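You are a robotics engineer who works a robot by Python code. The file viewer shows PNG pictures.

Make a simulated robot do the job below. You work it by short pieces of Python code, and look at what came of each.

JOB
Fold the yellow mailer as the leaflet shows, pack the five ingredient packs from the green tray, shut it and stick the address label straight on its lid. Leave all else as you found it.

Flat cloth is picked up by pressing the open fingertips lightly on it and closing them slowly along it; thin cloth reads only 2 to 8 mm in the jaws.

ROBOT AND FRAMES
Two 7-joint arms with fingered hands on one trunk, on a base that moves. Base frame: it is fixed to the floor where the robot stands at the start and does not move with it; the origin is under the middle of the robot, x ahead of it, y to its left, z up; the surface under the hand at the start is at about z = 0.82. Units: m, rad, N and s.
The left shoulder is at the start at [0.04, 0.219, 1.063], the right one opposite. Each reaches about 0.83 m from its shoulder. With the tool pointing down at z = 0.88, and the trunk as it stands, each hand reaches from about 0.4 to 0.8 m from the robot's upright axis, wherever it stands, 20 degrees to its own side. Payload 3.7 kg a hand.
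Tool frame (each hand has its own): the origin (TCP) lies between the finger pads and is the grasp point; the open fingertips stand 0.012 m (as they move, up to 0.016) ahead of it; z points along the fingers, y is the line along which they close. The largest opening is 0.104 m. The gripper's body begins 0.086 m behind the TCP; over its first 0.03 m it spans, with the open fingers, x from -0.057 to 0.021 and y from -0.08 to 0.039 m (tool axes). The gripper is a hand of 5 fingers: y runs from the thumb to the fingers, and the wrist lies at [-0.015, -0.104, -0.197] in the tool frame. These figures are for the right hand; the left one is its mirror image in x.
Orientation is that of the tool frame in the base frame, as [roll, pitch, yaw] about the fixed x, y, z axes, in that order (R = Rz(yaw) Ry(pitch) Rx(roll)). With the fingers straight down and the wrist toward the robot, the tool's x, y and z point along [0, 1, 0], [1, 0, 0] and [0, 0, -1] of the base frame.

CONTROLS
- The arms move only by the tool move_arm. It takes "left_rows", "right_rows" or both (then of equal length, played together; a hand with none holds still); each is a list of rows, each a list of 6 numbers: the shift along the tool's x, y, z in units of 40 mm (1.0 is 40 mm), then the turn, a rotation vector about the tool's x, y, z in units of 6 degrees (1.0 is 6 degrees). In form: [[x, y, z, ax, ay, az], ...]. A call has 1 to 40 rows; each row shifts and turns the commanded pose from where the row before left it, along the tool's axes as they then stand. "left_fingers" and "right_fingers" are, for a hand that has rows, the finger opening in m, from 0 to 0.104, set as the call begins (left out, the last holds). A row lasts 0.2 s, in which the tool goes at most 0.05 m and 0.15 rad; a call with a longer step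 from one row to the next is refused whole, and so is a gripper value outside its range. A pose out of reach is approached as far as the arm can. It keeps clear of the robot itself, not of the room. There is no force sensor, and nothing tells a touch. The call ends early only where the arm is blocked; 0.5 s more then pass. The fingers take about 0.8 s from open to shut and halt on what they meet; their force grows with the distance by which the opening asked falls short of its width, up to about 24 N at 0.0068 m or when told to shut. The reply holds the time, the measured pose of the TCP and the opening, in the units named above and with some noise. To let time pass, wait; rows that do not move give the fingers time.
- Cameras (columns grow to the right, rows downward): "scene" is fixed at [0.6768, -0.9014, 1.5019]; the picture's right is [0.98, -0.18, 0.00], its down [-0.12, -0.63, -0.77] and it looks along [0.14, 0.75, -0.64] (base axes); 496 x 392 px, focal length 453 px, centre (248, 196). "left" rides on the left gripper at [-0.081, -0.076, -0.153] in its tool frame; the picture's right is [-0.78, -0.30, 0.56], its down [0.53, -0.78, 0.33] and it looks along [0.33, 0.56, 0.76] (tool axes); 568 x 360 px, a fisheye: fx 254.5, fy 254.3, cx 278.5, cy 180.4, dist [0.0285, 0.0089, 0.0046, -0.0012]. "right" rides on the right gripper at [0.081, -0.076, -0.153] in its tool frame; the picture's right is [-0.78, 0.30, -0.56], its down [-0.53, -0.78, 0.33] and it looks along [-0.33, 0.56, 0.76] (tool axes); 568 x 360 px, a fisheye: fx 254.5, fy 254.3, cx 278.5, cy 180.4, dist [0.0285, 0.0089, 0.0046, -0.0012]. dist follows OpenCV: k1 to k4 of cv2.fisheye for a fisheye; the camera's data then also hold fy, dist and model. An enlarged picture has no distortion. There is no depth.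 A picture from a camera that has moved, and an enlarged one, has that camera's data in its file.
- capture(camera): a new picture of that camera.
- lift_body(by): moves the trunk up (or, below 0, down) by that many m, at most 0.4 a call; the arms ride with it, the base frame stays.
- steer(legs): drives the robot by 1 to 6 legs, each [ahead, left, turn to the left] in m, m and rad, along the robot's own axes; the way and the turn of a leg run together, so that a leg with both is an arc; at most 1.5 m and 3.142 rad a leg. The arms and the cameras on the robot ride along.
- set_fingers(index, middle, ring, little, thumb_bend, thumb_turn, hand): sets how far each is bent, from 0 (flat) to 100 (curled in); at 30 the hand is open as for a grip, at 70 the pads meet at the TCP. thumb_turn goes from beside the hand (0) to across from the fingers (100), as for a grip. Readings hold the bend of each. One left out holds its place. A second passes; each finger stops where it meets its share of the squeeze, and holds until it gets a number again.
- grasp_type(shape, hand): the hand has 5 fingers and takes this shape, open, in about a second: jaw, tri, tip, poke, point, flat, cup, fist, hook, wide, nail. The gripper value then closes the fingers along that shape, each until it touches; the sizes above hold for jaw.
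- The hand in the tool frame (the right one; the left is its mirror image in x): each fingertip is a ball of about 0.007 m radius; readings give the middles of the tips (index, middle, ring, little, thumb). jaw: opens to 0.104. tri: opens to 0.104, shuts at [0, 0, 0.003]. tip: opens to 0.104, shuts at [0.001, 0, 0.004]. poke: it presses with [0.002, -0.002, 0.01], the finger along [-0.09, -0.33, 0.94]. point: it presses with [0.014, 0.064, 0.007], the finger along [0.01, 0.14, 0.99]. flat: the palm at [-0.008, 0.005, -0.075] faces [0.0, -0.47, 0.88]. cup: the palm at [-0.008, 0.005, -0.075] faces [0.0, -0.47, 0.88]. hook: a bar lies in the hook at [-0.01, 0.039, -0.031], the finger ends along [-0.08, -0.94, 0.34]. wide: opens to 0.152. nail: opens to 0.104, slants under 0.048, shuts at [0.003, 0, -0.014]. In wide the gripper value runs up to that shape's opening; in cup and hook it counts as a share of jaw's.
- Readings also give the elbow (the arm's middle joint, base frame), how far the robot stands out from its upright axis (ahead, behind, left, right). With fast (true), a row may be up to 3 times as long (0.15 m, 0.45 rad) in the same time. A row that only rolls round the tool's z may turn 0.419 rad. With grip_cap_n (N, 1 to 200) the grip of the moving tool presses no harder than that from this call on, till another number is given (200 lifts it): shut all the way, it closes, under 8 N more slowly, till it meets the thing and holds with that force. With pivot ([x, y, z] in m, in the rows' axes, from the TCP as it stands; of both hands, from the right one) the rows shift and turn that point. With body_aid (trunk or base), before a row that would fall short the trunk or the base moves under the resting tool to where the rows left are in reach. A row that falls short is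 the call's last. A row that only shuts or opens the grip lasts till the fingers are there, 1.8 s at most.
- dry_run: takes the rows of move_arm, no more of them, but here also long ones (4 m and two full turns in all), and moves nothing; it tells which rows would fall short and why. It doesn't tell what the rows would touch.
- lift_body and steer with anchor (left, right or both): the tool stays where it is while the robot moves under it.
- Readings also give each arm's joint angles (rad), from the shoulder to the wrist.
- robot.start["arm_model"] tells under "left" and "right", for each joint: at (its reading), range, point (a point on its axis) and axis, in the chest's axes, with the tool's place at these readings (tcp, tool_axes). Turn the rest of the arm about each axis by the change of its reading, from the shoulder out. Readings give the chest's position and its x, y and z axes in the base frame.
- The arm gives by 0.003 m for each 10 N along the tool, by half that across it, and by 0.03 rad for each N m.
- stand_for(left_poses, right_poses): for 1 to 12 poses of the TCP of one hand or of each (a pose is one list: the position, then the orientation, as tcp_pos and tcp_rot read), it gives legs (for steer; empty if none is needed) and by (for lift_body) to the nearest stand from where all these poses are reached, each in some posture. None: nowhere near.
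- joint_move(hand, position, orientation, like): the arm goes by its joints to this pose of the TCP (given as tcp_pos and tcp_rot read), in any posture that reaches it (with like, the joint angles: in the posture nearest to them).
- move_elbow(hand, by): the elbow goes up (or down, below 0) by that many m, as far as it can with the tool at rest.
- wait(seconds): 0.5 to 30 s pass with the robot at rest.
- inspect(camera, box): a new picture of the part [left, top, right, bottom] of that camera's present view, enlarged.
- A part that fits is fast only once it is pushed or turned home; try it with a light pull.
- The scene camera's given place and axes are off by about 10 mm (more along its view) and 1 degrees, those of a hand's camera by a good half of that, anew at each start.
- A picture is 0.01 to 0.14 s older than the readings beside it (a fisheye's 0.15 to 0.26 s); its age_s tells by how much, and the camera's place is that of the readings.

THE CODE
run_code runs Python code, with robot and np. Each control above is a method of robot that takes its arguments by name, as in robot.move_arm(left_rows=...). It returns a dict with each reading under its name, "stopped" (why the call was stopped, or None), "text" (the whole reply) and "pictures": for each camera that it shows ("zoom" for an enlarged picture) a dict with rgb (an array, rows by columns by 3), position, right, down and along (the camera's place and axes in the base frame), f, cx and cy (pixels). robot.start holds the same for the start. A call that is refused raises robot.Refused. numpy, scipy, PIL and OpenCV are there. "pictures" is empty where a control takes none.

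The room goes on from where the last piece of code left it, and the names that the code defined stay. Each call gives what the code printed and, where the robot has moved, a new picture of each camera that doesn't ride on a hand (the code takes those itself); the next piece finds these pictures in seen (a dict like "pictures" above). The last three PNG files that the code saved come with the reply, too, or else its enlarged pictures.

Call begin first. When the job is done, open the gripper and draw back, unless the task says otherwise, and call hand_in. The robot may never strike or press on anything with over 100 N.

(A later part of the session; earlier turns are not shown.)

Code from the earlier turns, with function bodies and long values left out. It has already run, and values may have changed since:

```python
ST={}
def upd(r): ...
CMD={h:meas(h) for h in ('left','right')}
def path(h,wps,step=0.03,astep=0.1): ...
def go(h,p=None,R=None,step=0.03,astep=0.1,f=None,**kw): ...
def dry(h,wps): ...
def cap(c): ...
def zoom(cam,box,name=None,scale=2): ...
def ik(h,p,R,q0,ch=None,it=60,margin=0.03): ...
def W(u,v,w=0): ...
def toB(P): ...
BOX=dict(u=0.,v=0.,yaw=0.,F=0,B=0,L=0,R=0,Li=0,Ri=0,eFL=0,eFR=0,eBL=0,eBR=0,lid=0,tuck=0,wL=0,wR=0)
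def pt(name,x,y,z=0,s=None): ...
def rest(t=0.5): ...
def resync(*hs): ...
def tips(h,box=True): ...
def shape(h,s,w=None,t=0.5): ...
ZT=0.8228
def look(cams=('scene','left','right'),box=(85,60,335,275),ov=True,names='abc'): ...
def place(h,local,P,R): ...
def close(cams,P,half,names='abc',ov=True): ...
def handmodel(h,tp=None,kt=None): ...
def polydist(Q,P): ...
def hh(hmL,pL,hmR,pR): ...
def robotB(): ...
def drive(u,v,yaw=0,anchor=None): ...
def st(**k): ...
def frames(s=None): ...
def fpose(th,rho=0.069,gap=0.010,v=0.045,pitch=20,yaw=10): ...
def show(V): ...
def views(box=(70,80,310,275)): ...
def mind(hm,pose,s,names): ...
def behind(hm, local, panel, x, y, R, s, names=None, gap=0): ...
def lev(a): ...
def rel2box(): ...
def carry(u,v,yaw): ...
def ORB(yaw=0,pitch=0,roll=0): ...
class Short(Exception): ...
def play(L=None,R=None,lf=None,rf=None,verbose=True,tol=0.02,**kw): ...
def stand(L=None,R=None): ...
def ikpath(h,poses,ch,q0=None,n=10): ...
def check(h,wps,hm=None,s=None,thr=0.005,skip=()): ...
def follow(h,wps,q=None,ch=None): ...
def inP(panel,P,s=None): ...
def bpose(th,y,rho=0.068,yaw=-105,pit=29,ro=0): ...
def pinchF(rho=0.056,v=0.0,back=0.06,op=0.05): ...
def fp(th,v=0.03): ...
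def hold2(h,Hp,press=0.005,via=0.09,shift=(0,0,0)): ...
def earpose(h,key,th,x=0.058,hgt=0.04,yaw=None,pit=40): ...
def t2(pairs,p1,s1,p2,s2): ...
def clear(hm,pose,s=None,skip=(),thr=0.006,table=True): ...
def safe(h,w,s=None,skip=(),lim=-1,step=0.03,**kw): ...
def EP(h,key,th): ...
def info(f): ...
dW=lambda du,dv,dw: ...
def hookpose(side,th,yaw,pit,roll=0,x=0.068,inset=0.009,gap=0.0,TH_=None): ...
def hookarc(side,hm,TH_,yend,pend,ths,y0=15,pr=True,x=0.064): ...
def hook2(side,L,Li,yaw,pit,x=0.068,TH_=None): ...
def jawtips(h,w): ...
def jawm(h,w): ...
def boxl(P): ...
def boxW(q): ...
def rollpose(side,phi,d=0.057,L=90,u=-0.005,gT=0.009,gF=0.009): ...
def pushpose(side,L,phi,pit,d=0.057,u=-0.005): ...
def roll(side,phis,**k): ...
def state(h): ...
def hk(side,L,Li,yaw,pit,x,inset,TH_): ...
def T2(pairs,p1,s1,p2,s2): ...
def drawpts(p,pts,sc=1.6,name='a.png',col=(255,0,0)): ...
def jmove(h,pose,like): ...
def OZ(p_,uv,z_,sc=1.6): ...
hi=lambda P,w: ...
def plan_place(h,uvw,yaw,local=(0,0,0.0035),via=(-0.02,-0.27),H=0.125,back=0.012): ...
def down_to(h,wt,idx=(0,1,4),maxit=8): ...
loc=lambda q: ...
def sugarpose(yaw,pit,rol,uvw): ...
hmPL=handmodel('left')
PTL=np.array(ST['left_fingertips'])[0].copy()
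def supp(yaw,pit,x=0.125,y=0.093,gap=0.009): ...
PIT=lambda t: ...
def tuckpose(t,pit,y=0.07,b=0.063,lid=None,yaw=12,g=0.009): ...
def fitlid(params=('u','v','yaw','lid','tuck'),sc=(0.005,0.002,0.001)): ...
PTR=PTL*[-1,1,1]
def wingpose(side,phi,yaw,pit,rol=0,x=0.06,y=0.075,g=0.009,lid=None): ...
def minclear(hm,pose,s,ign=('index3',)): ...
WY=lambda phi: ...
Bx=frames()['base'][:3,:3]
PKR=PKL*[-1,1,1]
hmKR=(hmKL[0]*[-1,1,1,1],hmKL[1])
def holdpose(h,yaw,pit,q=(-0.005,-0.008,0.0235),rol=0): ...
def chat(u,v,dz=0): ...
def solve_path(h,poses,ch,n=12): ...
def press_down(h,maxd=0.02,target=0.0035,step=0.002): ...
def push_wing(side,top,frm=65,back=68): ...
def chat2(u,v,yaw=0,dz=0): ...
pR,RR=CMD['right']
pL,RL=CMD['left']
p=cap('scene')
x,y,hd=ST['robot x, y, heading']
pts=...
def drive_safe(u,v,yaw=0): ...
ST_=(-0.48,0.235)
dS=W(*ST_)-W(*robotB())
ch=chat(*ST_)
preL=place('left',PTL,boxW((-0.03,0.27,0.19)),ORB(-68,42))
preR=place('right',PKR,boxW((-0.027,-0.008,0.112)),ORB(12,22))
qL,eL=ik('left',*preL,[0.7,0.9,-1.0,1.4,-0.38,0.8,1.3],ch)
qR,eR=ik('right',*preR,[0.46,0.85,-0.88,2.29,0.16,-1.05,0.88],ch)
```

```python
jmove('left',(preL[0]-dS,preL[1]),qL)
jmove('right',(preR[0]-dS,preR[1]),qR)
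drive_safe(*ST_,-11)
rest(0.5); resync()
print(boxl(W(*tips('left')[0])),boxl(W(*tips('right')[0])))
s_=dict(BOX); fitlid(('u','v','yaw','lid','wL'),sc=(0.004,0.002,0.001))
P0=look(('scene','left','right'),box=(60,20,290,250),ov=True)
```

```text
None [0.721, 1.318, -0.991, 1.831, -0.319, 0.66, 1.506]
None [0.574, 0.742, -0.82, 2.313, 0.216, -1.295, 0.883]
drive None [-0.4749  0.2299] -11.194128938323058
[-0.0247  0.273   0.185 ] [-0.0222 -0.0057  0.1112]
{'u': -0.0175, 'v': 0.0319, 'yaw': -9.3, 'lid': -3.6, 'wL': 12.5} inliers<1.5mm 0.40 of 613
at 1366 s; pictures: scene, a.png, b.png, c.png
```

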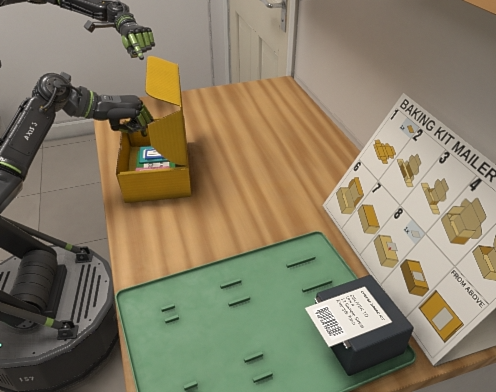

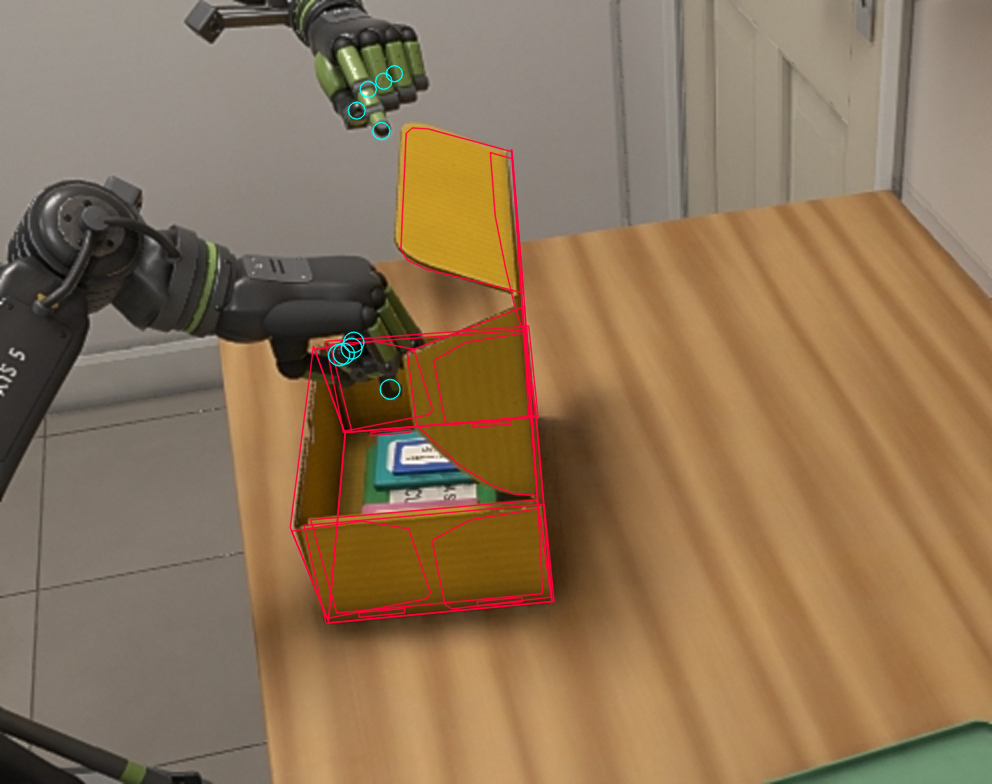

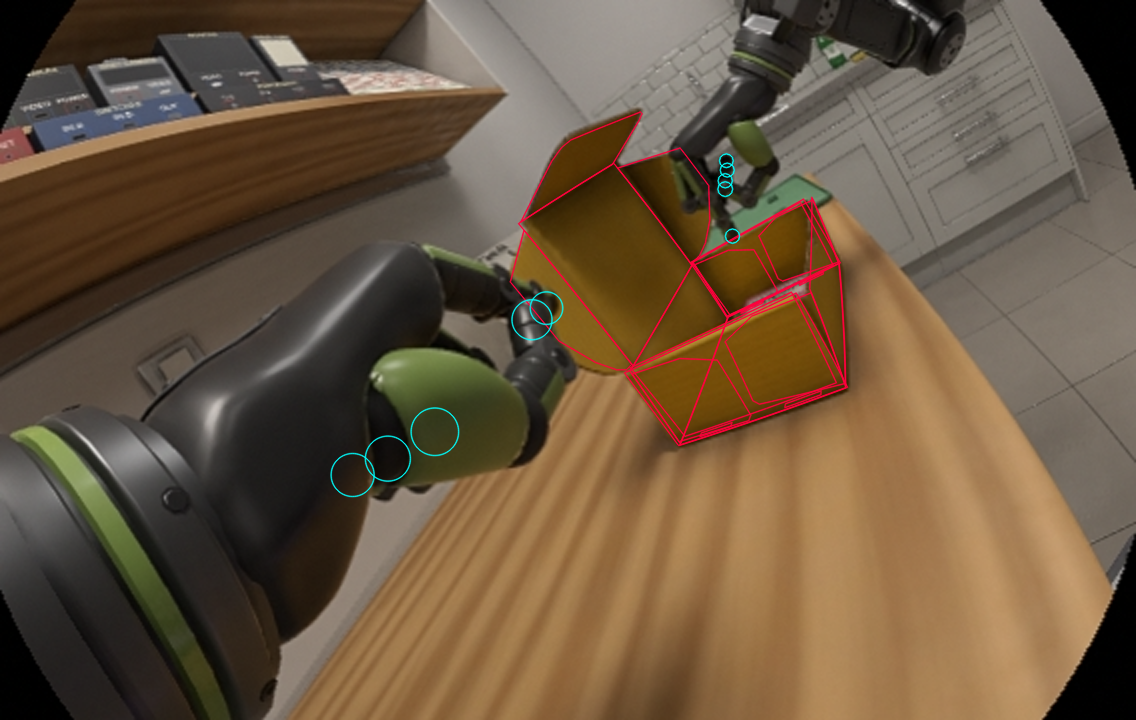

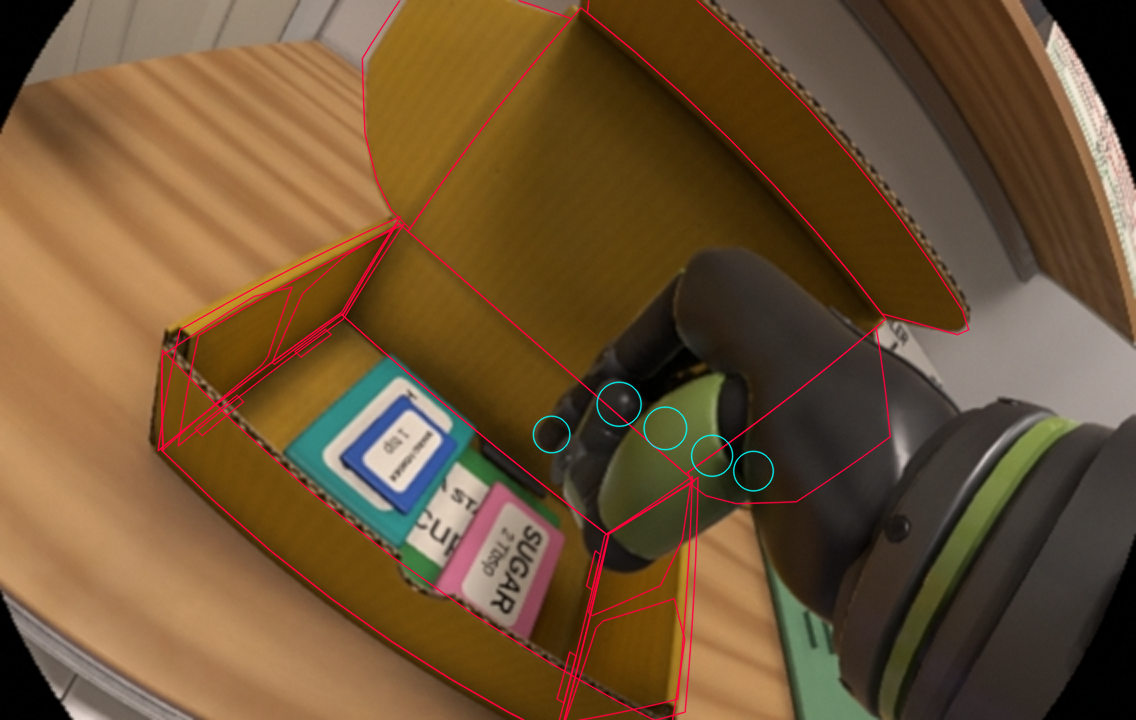

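```python
BOX.update(wL=9,lid=-3)
Hp=holdpose('right',10,22,q=(-0.005,-0.009,0.0235))
print(clear(hmKR,Hp,thr=0.015), minclear(hmKR,Hp,st(wL=85,lid=35),()))
safe('right',[(Hp[0]+[0,0,0.06],Hp[1]),(Hp[0]+[0,0,0.008],Hp[1])],step=0.015)
press_down('right',0.016)
WY=lambda phi: np.interp(phi,[0,30,60,90,120],[90,80,70,62,52])
q0=wingpose('L',9,WY(9),42,g=0.026)[0]
safe('left',[(q0[0]+Bx[:,1]*0.035,q0[1]),q0],step=0.02)
rest(0.5); print(inP('wL',W(*tips('left')[0])))
P0=look(('scene','left','right'),box=(60,20,290,250),ov=True)
```

```text
{'palm-F': 14.2, 'wrist-F': 14.7, 'thumb1-F': 13.2} ('wrist-tuck', 9.8)
right pos [0.6352 0.0564 0.8555] err mm [ 0.2  1.  -0.7] rot err deg [0.  0.1 0.3] w 0.0
0.002 tip [-0.0026 -0.0081  0.0278] lag -0.2 tcp [ 1.  -0.2 -0.8]
0.004 tip [-0.0038 -0.0085  0.0271] lag 1.1 tcp [-0.2 -0.6  0.5]
0.006 tip [-0.003  -0.0082  0.0249] lag 0.9 tcp [ 0.6 -0.3  0.3]
0.008 tip [-0.0025 -0.0082  0.022 ] lag 0.0 tcp [ 1.1 -0.3 -0.6]
0.01 tip [-0.0019 -0.0083  0.0216] lag 1.6 tcp [0.3 0.4 1.6]
0.012 tip [-0.0017 -0.0082  0.0216] lag 3.6 tcp [0.5 0.5 3.5]
left pos [0.754  0.2807 0.9385] err mm [-0.5 -0.6 -0.2] rot err deg [ 0.2  0.2 -0.2] w 0.0001
[ 0.0602 -0.0713 -0.028 ]
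at 1375 s; pictures: scene, a.png, b.png, c.png
```

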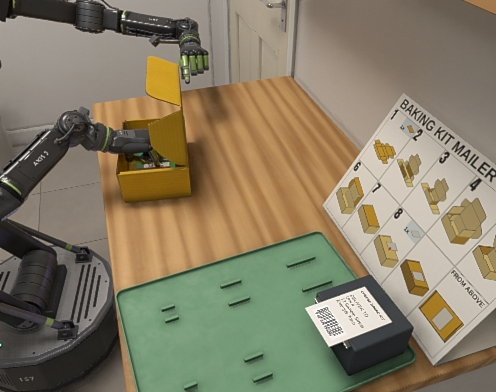

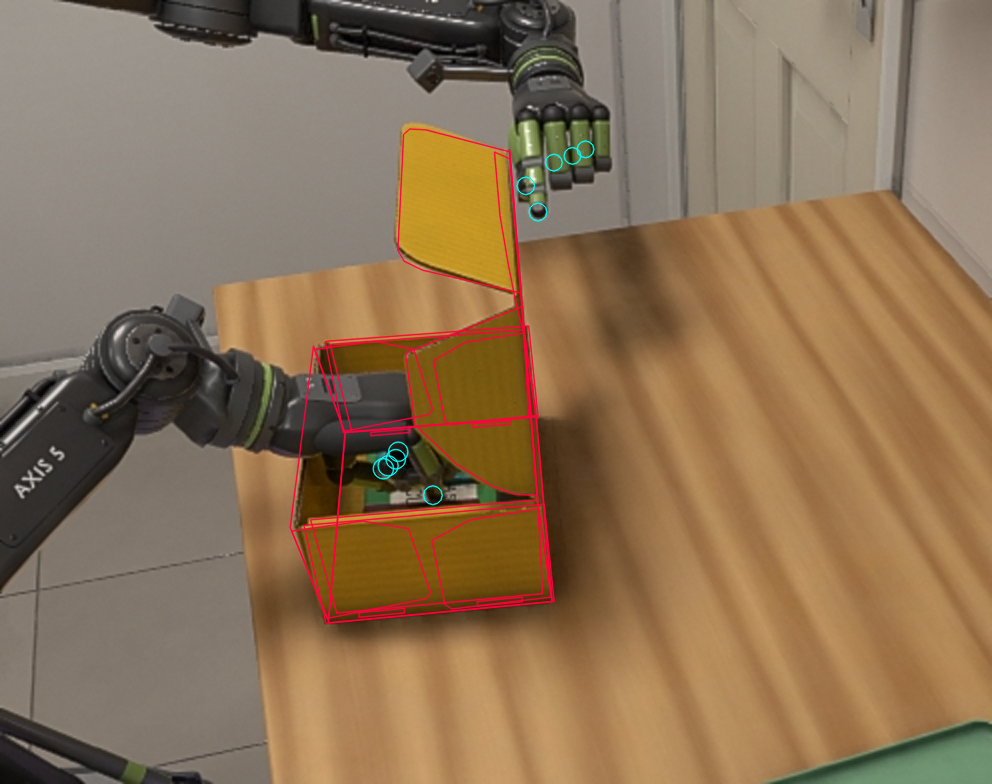

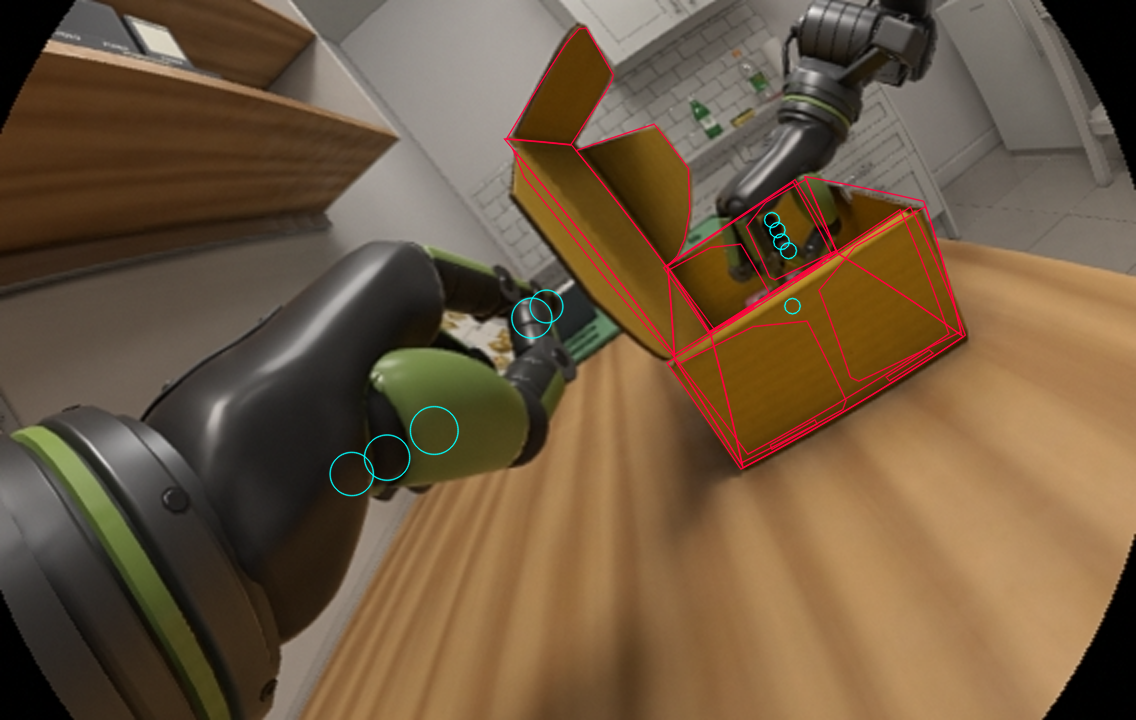

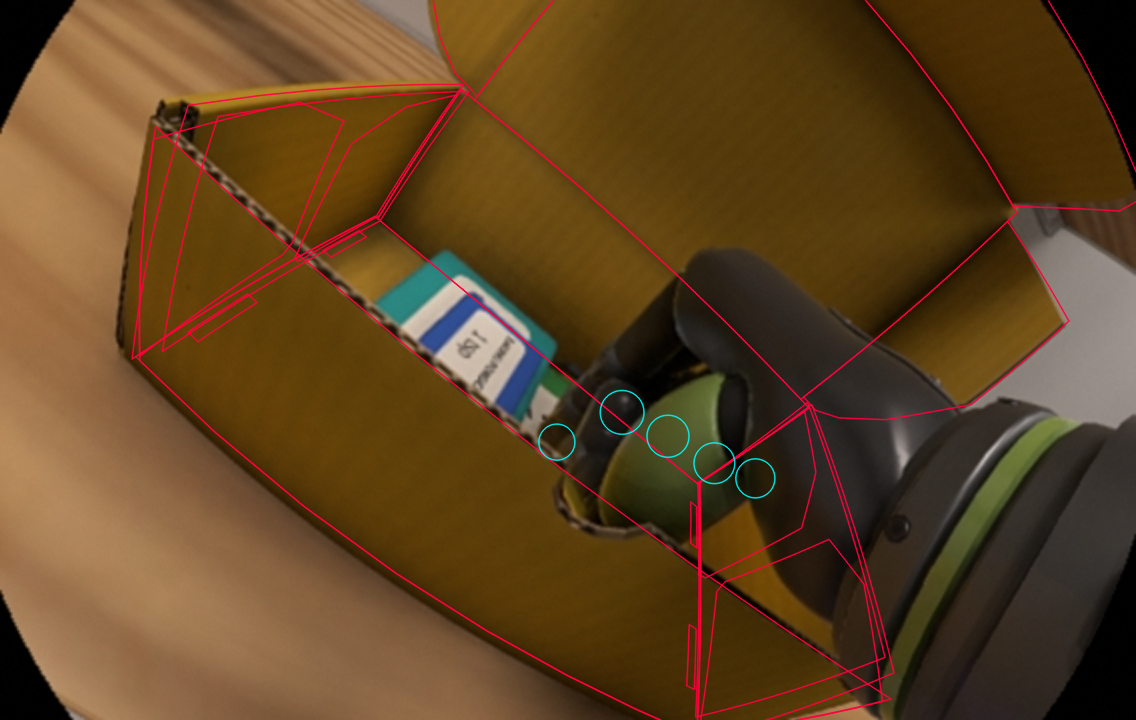

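```python
w=[wingpose('L',f,WY(f),pit,lid=l)[0] for f,pit,l in ((5,42,-3),(15,42,-2),(25,43,-1),(35,44,0),(47,46,2),(58,48,3),(66,48,2))]
print(dry('left',w)[:30])
play(L=path('left',w,step=0.005,astep=0.05)); rest(0.5)
BOX.update(wL=60,lid=4); fitlid(('wL','lid'),sc=(0.01,0.005,0.002,0.001)); print(inP('wL',W(*tips('left')[0])))
P0=look(('left',),ov=True,names='c')
assert 0.04<inP('wL',W(*tips('left')[0]))[0]<0.068 and inP('wL',W(*tips('left')[0]))[2]<0
push_wing('L',118,frm=70)
BOX.update(wL=82,lid=-1)
Z=close(('right','scene'),pt('wL',0.035,-0.06),0.09)
```

```text
every row is in reach
left fin
left pos [0.6658 0.2544 0.9314] err mm [0.8 2.  0.5] rot err deg [-0.3  0.1  0.3] w 0.0957
{'wL': 62.8, 'lid': 8.1} inliers<1.5mm 0.42 of 548
[ 0.0527 -0.0817 -0.0122]
every row is in reach
 {'index3-wL': 0.0}
left pos [0.6454 0.1991 0.9339] err mm [-0.7  0.8  1.8] rot err deg [-0.1  0.3 -0.4] w 0.096
tip [0.0845 0.0904 0.0468]
at 1389 s; pictures: scene, c.png, a.png, b.png
```

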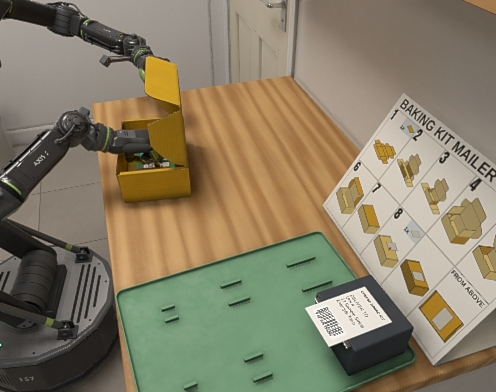

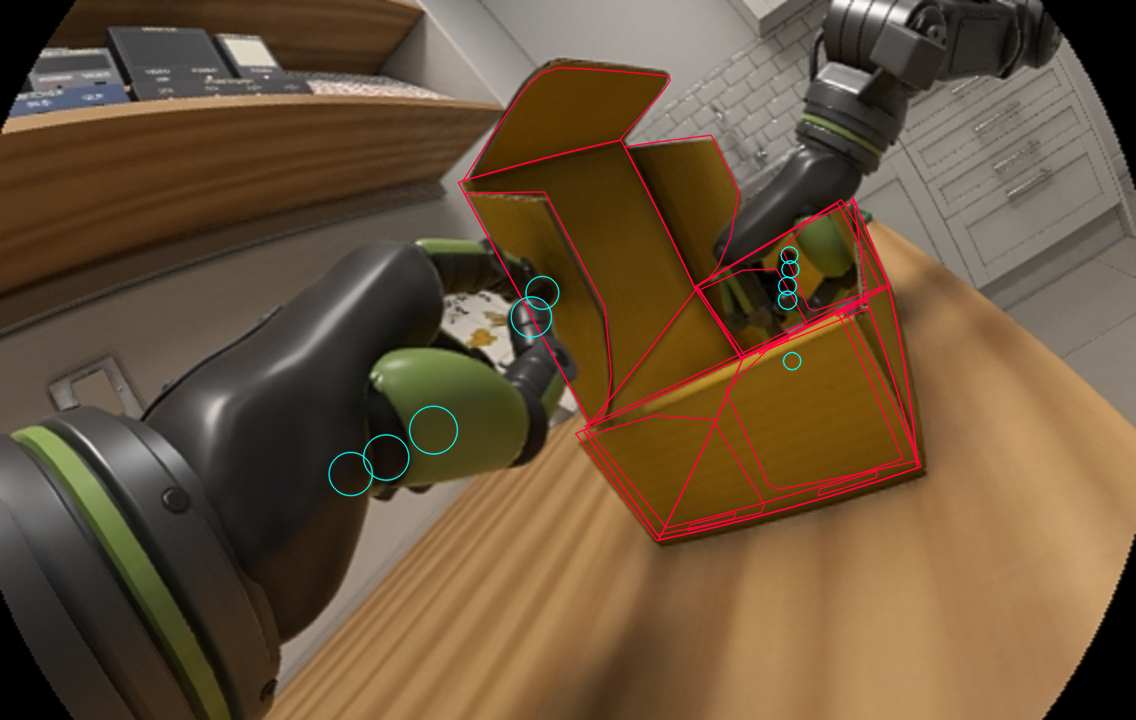

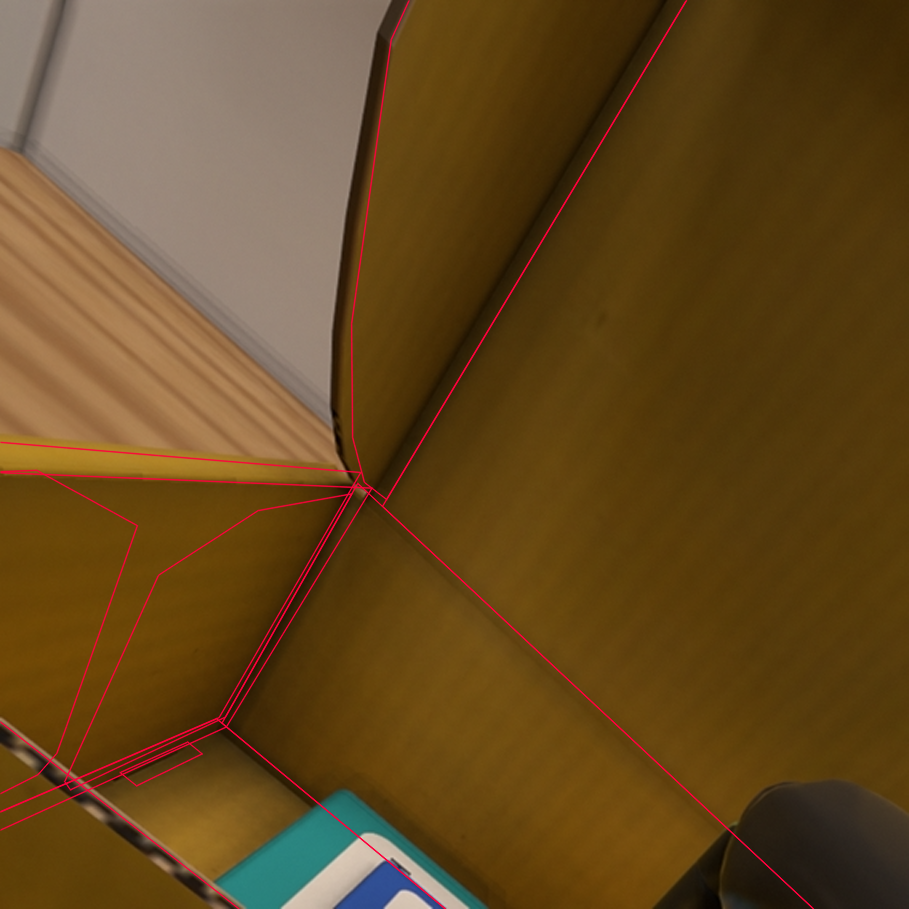

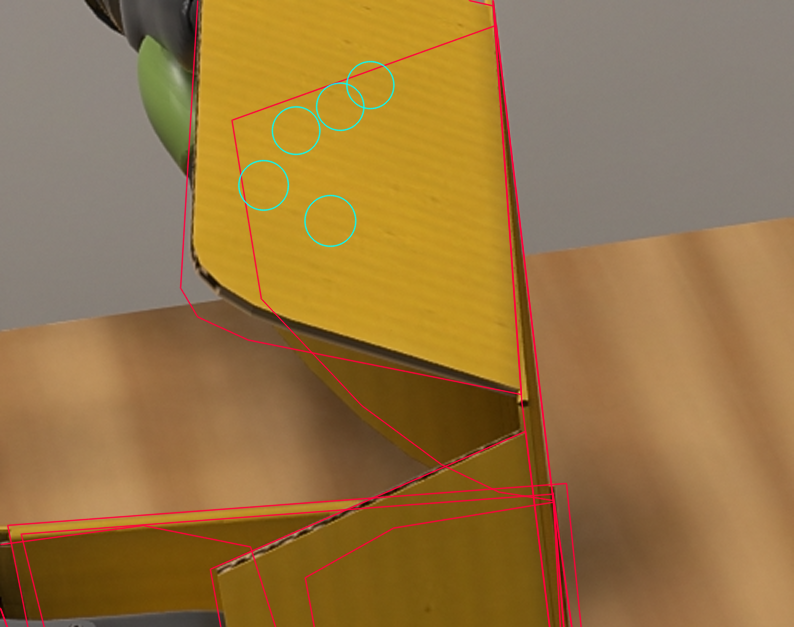

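```python
push_wing('L',121,frm=75)
BOX.update(wL=86,lid=-2,tuck=66)
fitlid(('lid','tuck'),sc=(0.004,0.002,0.001))
def lidpose(l,yaw,pit,x=0.13,y=0.08,g=0.009,h='left'):
    s=st(lid=l); return place(h,PTL if h=='left' else PTR,pt('lid',x,y,-g,s),ORB(yaw,pit,0)),s
for l in (-2,15,35):
    res=[]
    for yaw in (-60,-75,-90,-100):
        for pit in (15,30,45):
            p,s=lidpose(l,yaw,pit); m=minclear(hmPL,p,s); q,e=ik('left',*p,ST['left_joint angles'],it=150); res.append((m[1],yaw,pit,m[0],round(e,3),round(float(q[3]),2)))
    res.sort(reverse=True); print(l,res[:8])
print([ (l,minclear(hmKR,CMD['right'],st(lid=l),('index3','palm','thumb1'))) for l in (25,30,35,38)])
Z=close(('right','scene'),pt('wL',0.035,-0.06),0.09)
```

```text
every row is in reach
 {'index3-wL': 0.0}
left pos [0.6468 0.1942 0.9343] err mm [ 0.2 -0.9  2.2] rot err deg [ 0.1  0.2 -0.4] w 0.0959
tip [0.0759 0.0859 0.058 ]
{'lid': -3.6, 'tuck': 72.5} inliers<1.5mm 0.41 of 570
-2 [(1.9, -100, 45, 'index2-lid', np.float64(0.0), 0.37), (1.3, -100, 30, 'index2-lid', np.float64(0.0), 0.59), (0.7, -100, 15, 'index2-lid', np.float64(0.0), 0.66), (-0.1, -90, 45, 'index2-lid', np.float64(0.0), 0.93), (-0.1, -90, 30, 'index2-lid', np.float64(0.0), 1.01), (-0.6, -90, 15, 'thumb3-lid', np.float64(0.0), 1.01), (-2.3, -75, 15, 'thumb3-lid', np.float64(0.0), 1.37), (-3.5, -60, 15, 'index2-lid', np.float64(0.0), 1.64)]
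15 [(4.9, -100, 30, 'index2-lid', np.float64(0.0), 0.98), (4.8, -100, 15, 'index2-lid', np.float64(0.0), 1.02), (4.7, -100, 45, 'index2-lid', np.float64(0.0), 0.87), (3.7, -90, 15, 'thumb3-lid', np.float64(0.0), 1.27), (3.6, -90, 30, 'index2-lid', np.float64(0.0), 1.27), (2.8, -90, 45, 'index2-lid', np.float64(0.0), 1.2), (-0.9, -75, 45, 'thumb3-wL', np.float64(0.0), 1.57), (-1.6, -75, 30, 'thumb3-wL', np.float64(0.0), 1.61)]
35 [(9.0, -100, 15, 'index2-lid', np.float64(0.0), 1.3), (8.5, -100, 30, 'index2-lid', np.float64(0.0), 1.25), (8.4, -90, 15, 'index2-lid', np.float64(0.0), 1.5), (6.6, -100, 45, 'thumb3-lid', np.float64(0.0), 1.15), (6.4, -90, 30, 'thumb3-lid', np.float64(0.0), 1.49), (3.1, -90, 45, 'thumb3-wL', np.float64(0.0), 1.41), (2.2, -75, 15, 'thumb3-lid', np.float64(0.0), 1.77), (-0.3, -60, 15, 'thumb3-lid', np.float64(0.0), 1.99)]
[(25, ('wrist-F', 10.7)), (30, ('wrist-F', 10.7)), (35, ('wrist-F', 10.7)), (38, ('wrist-tuck', 2.8))]
at 1398 s; pictures: scene, a.png, b.png
```

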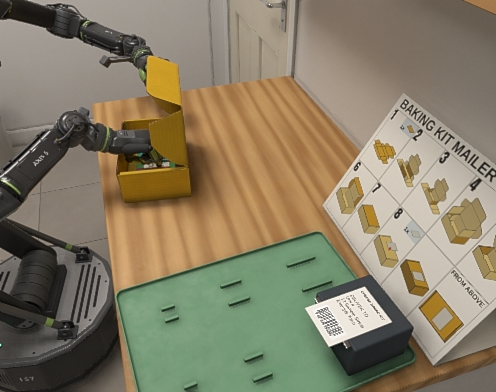

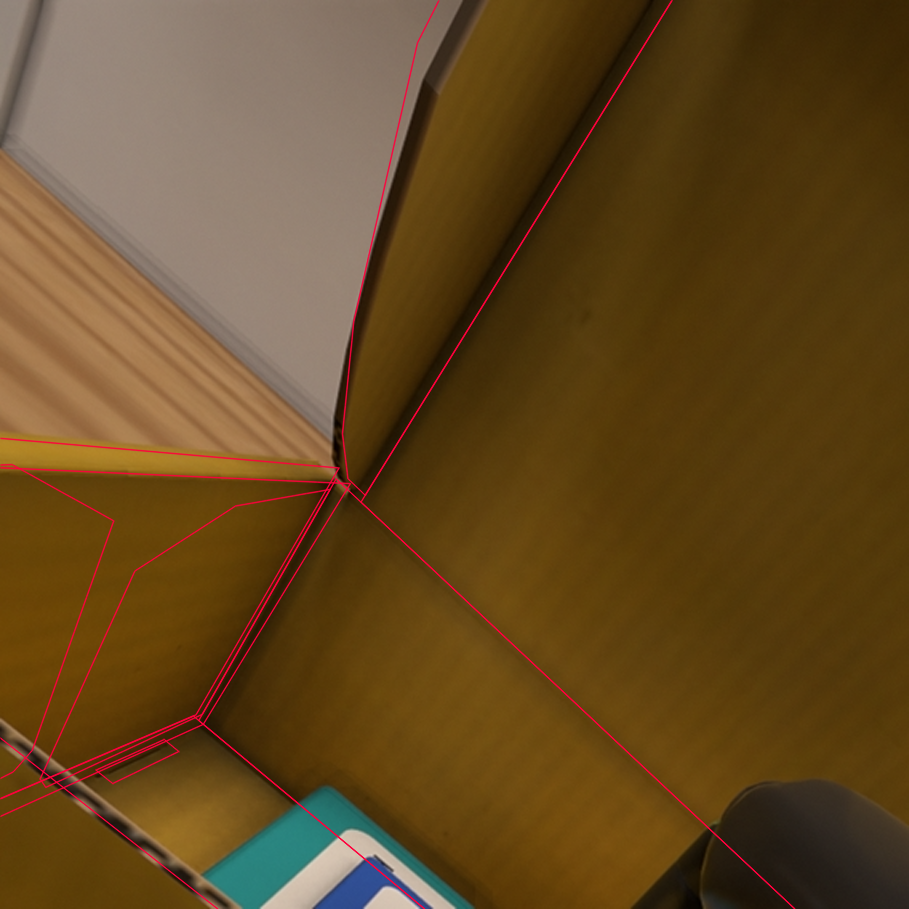

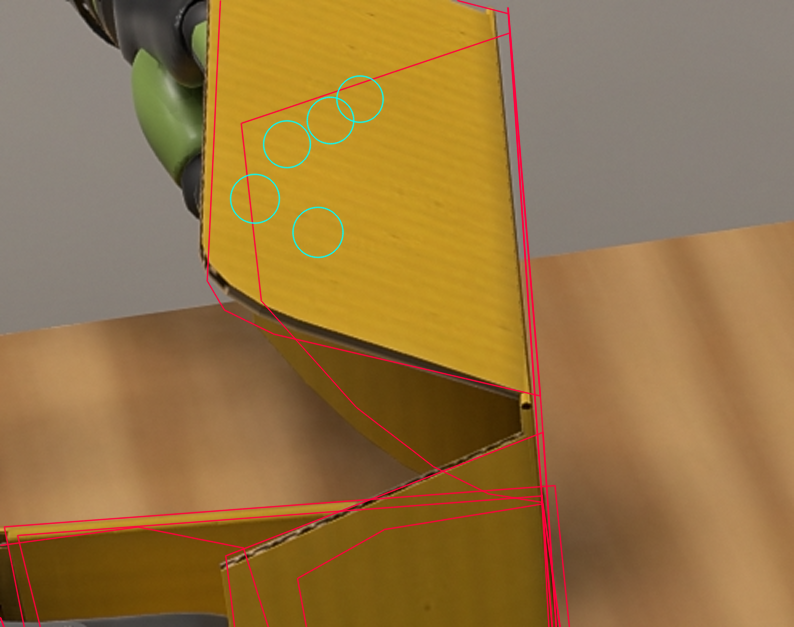

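```python
BOX.update(wL=90,lid=-1.5,tuck=68)
pL,RL=CMD['left']
a=lidpose(-1.5,-88,30,y=0.165,g=0.028)[0]; b=lidpose(-1.5,-90,30,y=0.088,g=0.026)[0]
safe('left',[(pL+Bx[:,1]*0.03,RL),a,b],step=0.02)
rest(0.5); print(inP('lid',W(*tips('left')[0])))
w=[lidpose(l,-90,30-0.3*max(l,0),y=0.088)[0] for l in (-1.5,6,13,20,27,33)]
print(dry('left',w)[:22])
play(L=path('left',w,step=0.005,astep=0.05)); rest(0.8)
BOX.update(lid=33); fitlid(('lid','tuck'),sc=(0.006,0.003,0.001))
P0=look(('scene','left','right'),box=(60,20,290,250),ov=True)
```

```text
left pos [0.7605 0.2016 1.0049] err mm [ 0.1 -0.8  0.2] rot err deg [ 0.1  0.2 -0.1] w 0.0
[ 0.1317  0.0869 -0.0268]
every row is in reach

left pos [0.6683 0.2104 0.9976] err mm [-0.3 -1.   1.4] rot err deg [ 0.   0.2 -0.1] w 0.0958
{'lid': 30.6, 'tuck': 69.9} inliers<1.5mm 0.35 of 510
at 1408 s; pictures: scene, a.png, b.png, c.png
```

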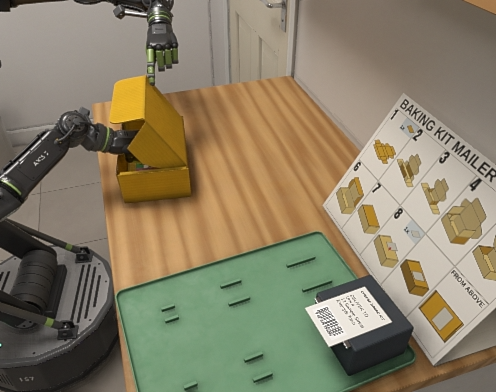

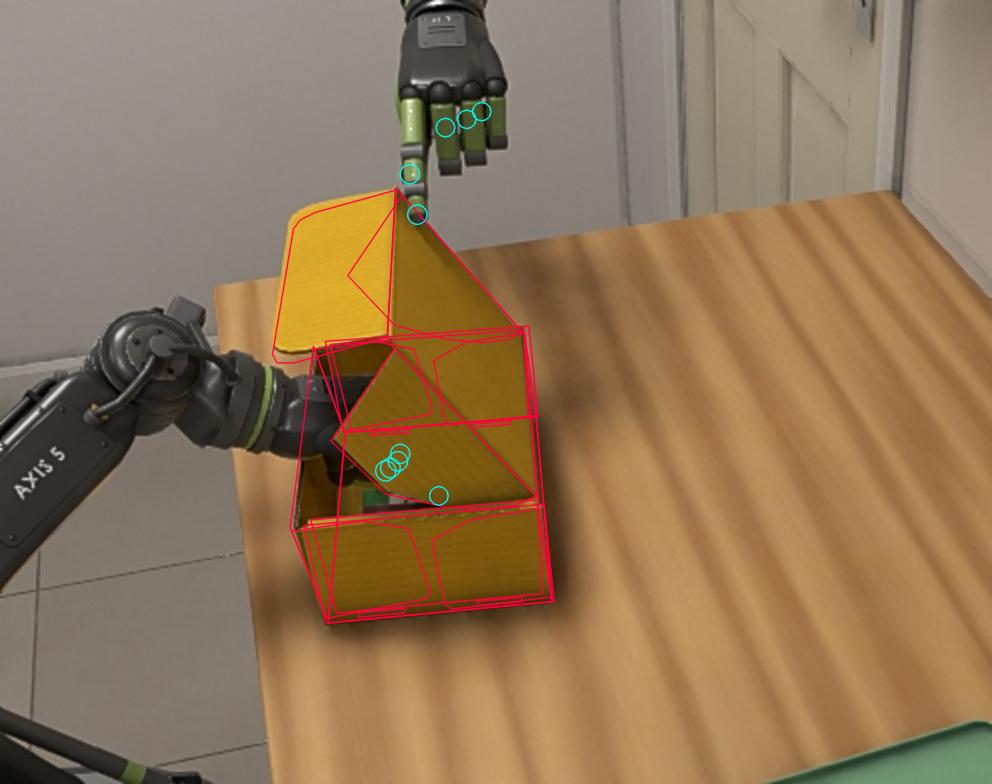

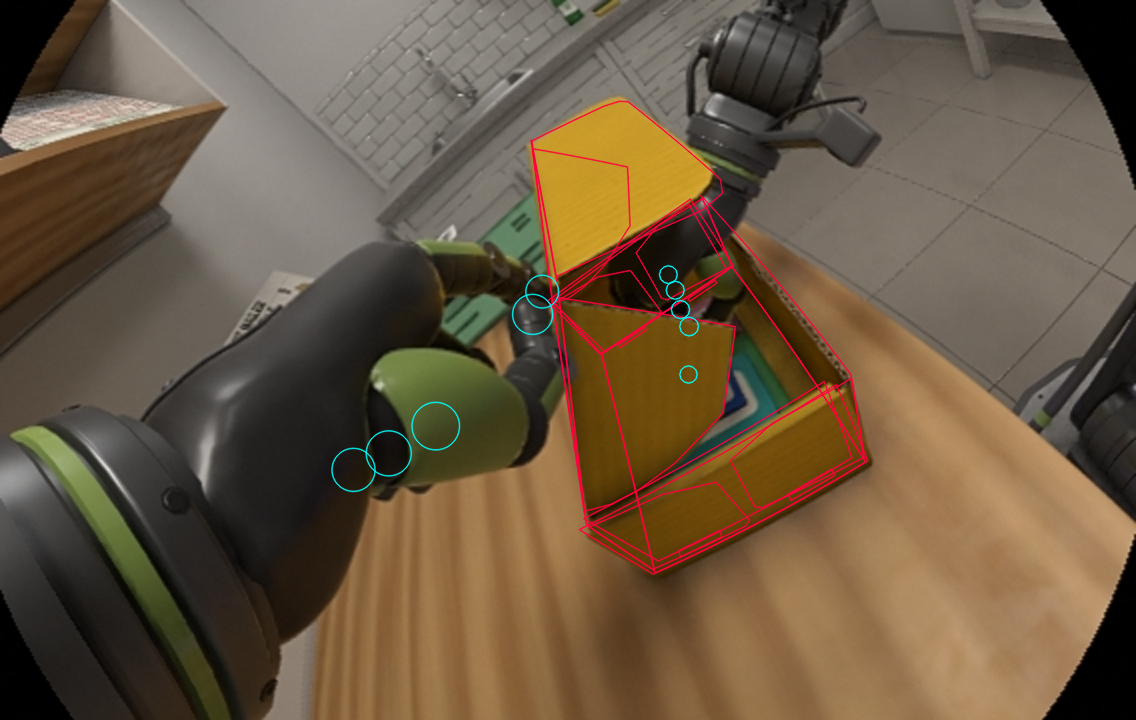

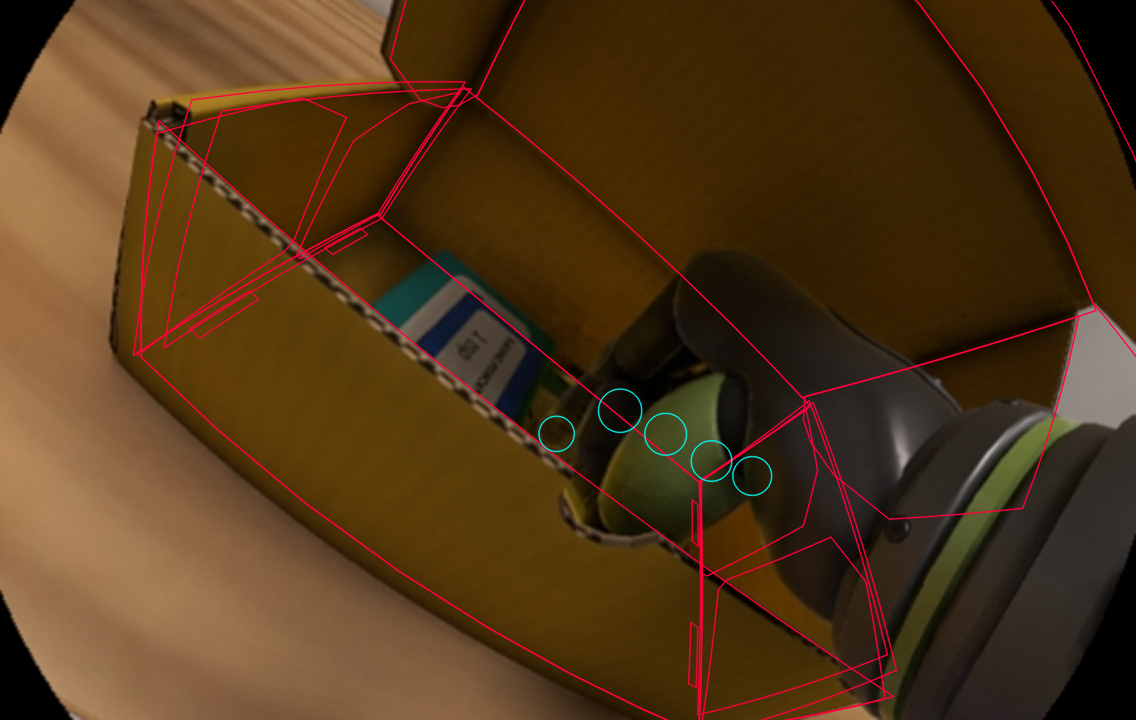

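```python
play(L=path('left',[lidpose(37.5,-90,19,y=0.088)[0]],step=0.004,astep=0.05)); rest(1.0)
BOX.update(lid=35); fitlid(('lid','tuck'),sc=(0.006,0.003,0.001))
w=[lidpose(l,-90,30-0.3*max(l,0),y=0.088)[0] for l in (27,18,9,0,-5)]
play(L=path('left',w,step=0.008,astep=0.05)); rest(1.0)
BOX.update(lid=12); fitlid(('lid','tuck'),sc=(0.02,0.01,0.006,0.003,0.001))
P0=look(('scene','left','right'),box=(60,20,290,250),ov=True)
```

```text
left pos [0.6602 0.2119 0.9915] err mm [ 0.2 -0.3 -0.2] rot err deg [-0.1  0.2 -0.1] w 0.0
{'lid': 35.2, 'tuck': 68.6} inliers<1.5mm 0.38 of 484
left pos [0.7515 0.2021 1.0051] err mm [ 0.2 -0.7  1.2] rot err deg [-0.2  0.2 -0.3] w 0.0
{'lid': 17.2, 'tuck': 69.4} inliers<1.5mm 0.34 of 497
at 1414 s; pictures: scene, a.png, b.png, c.png
```

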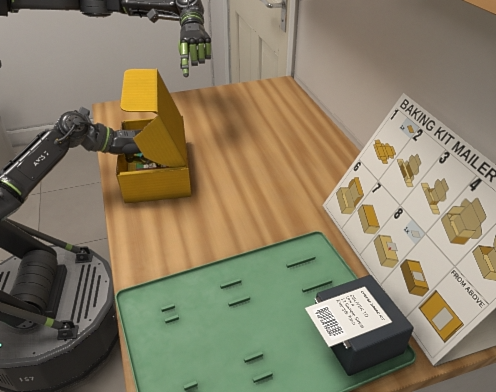

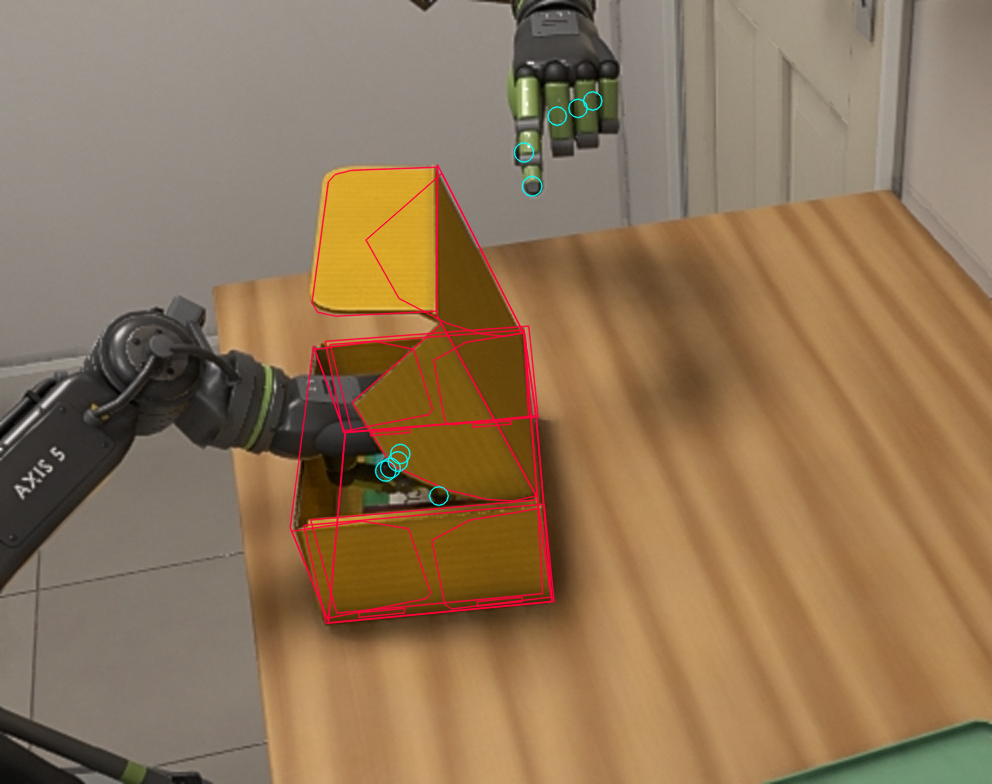

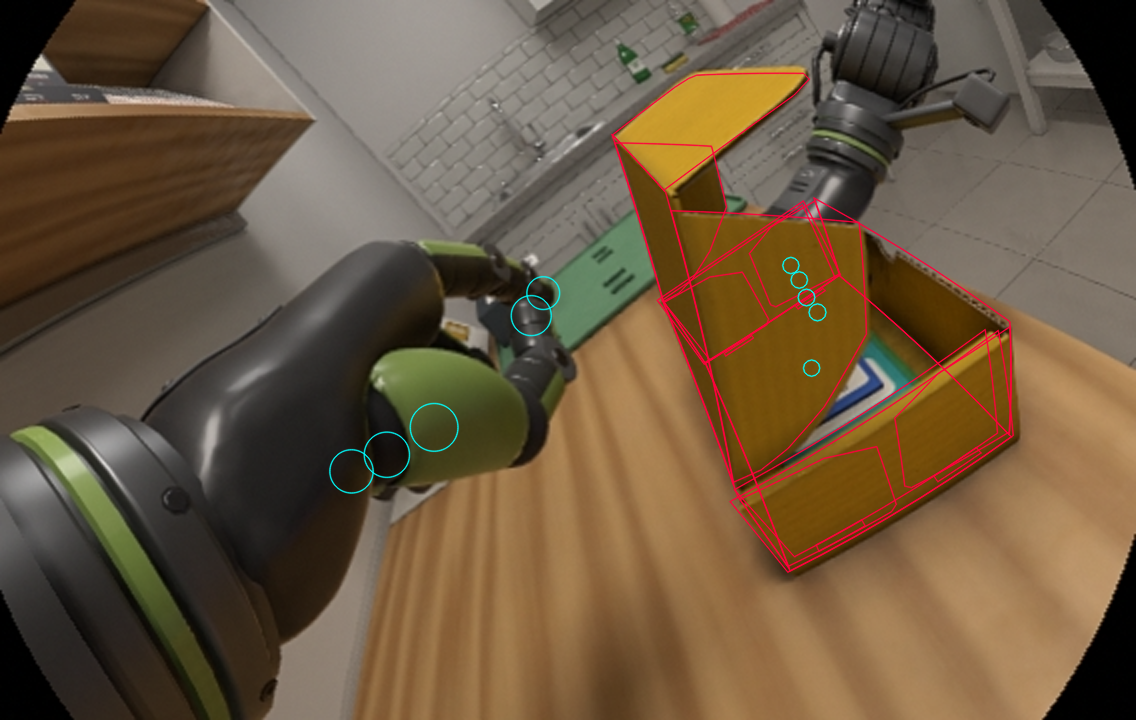

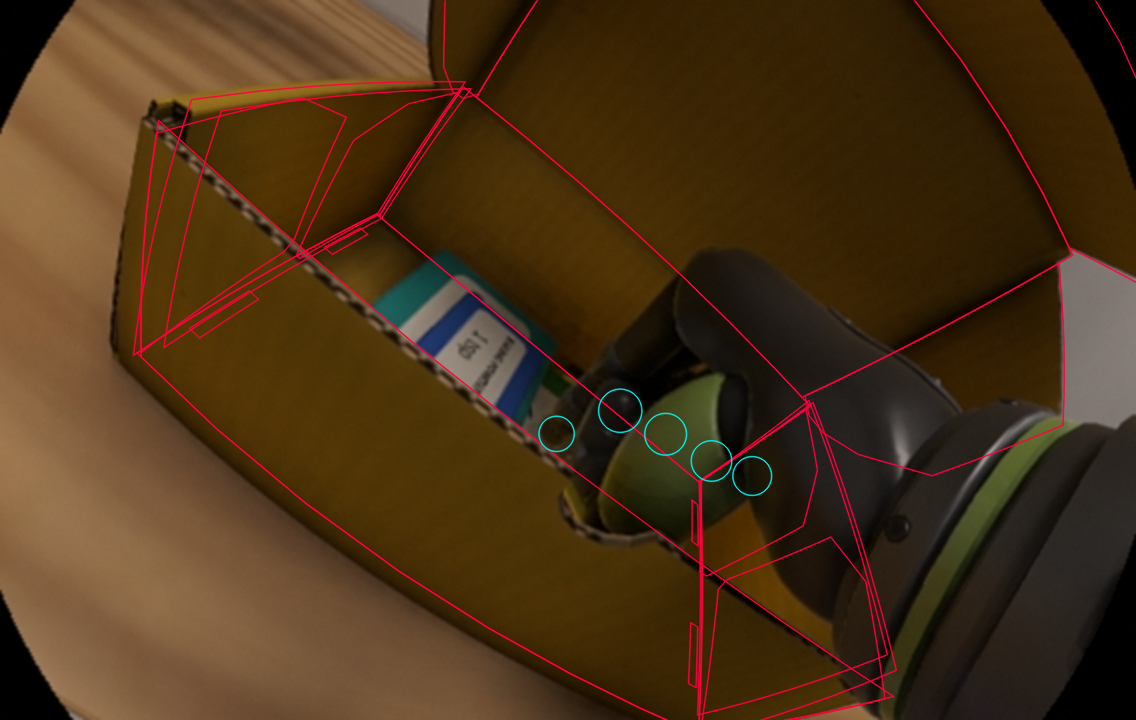

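```python
pR,RR=CMD['right']
go('right',pR+[0,0,0.012],step=0.004,verbose=False); resync('right')
w=[place('right',PKR,boxW((-0.02,-0.009,0.06)),ORB(10,28)),place('right',PKR,boxW((-0.04,-0.009,0.105)),ORB(14,38))]
print(check('right',w,thr=0.02)); print([ (q.round(2),round(e,4)) for q,e in follow('right',w)])
safe('right',w,step=0.015)
rest(0.5)
P0=look(('scene','left','right'),box=(60,20,290,250),ov=False)
```

```text
{'thumb2-F': 18.3, 'thumb1-F': 15.3}
[(array([ 0.38,  0.74, -0.86,  2.23, -0.11, -1.09,  1.  ]), np.float64(0.0)), (array([ 0.28,  0.83, -0.81,  2.37, -0.26, -0.96,  1.07]), np.float64(0.0))]
right pos [0.5999 0.0579 0.9292] err mm [ 0.2  0.8 -0.6] rot err deg [-0.1  0.  -0.1] w 0.0
at 1419 s; pictures: scene, a.png, b.png, c.png
```

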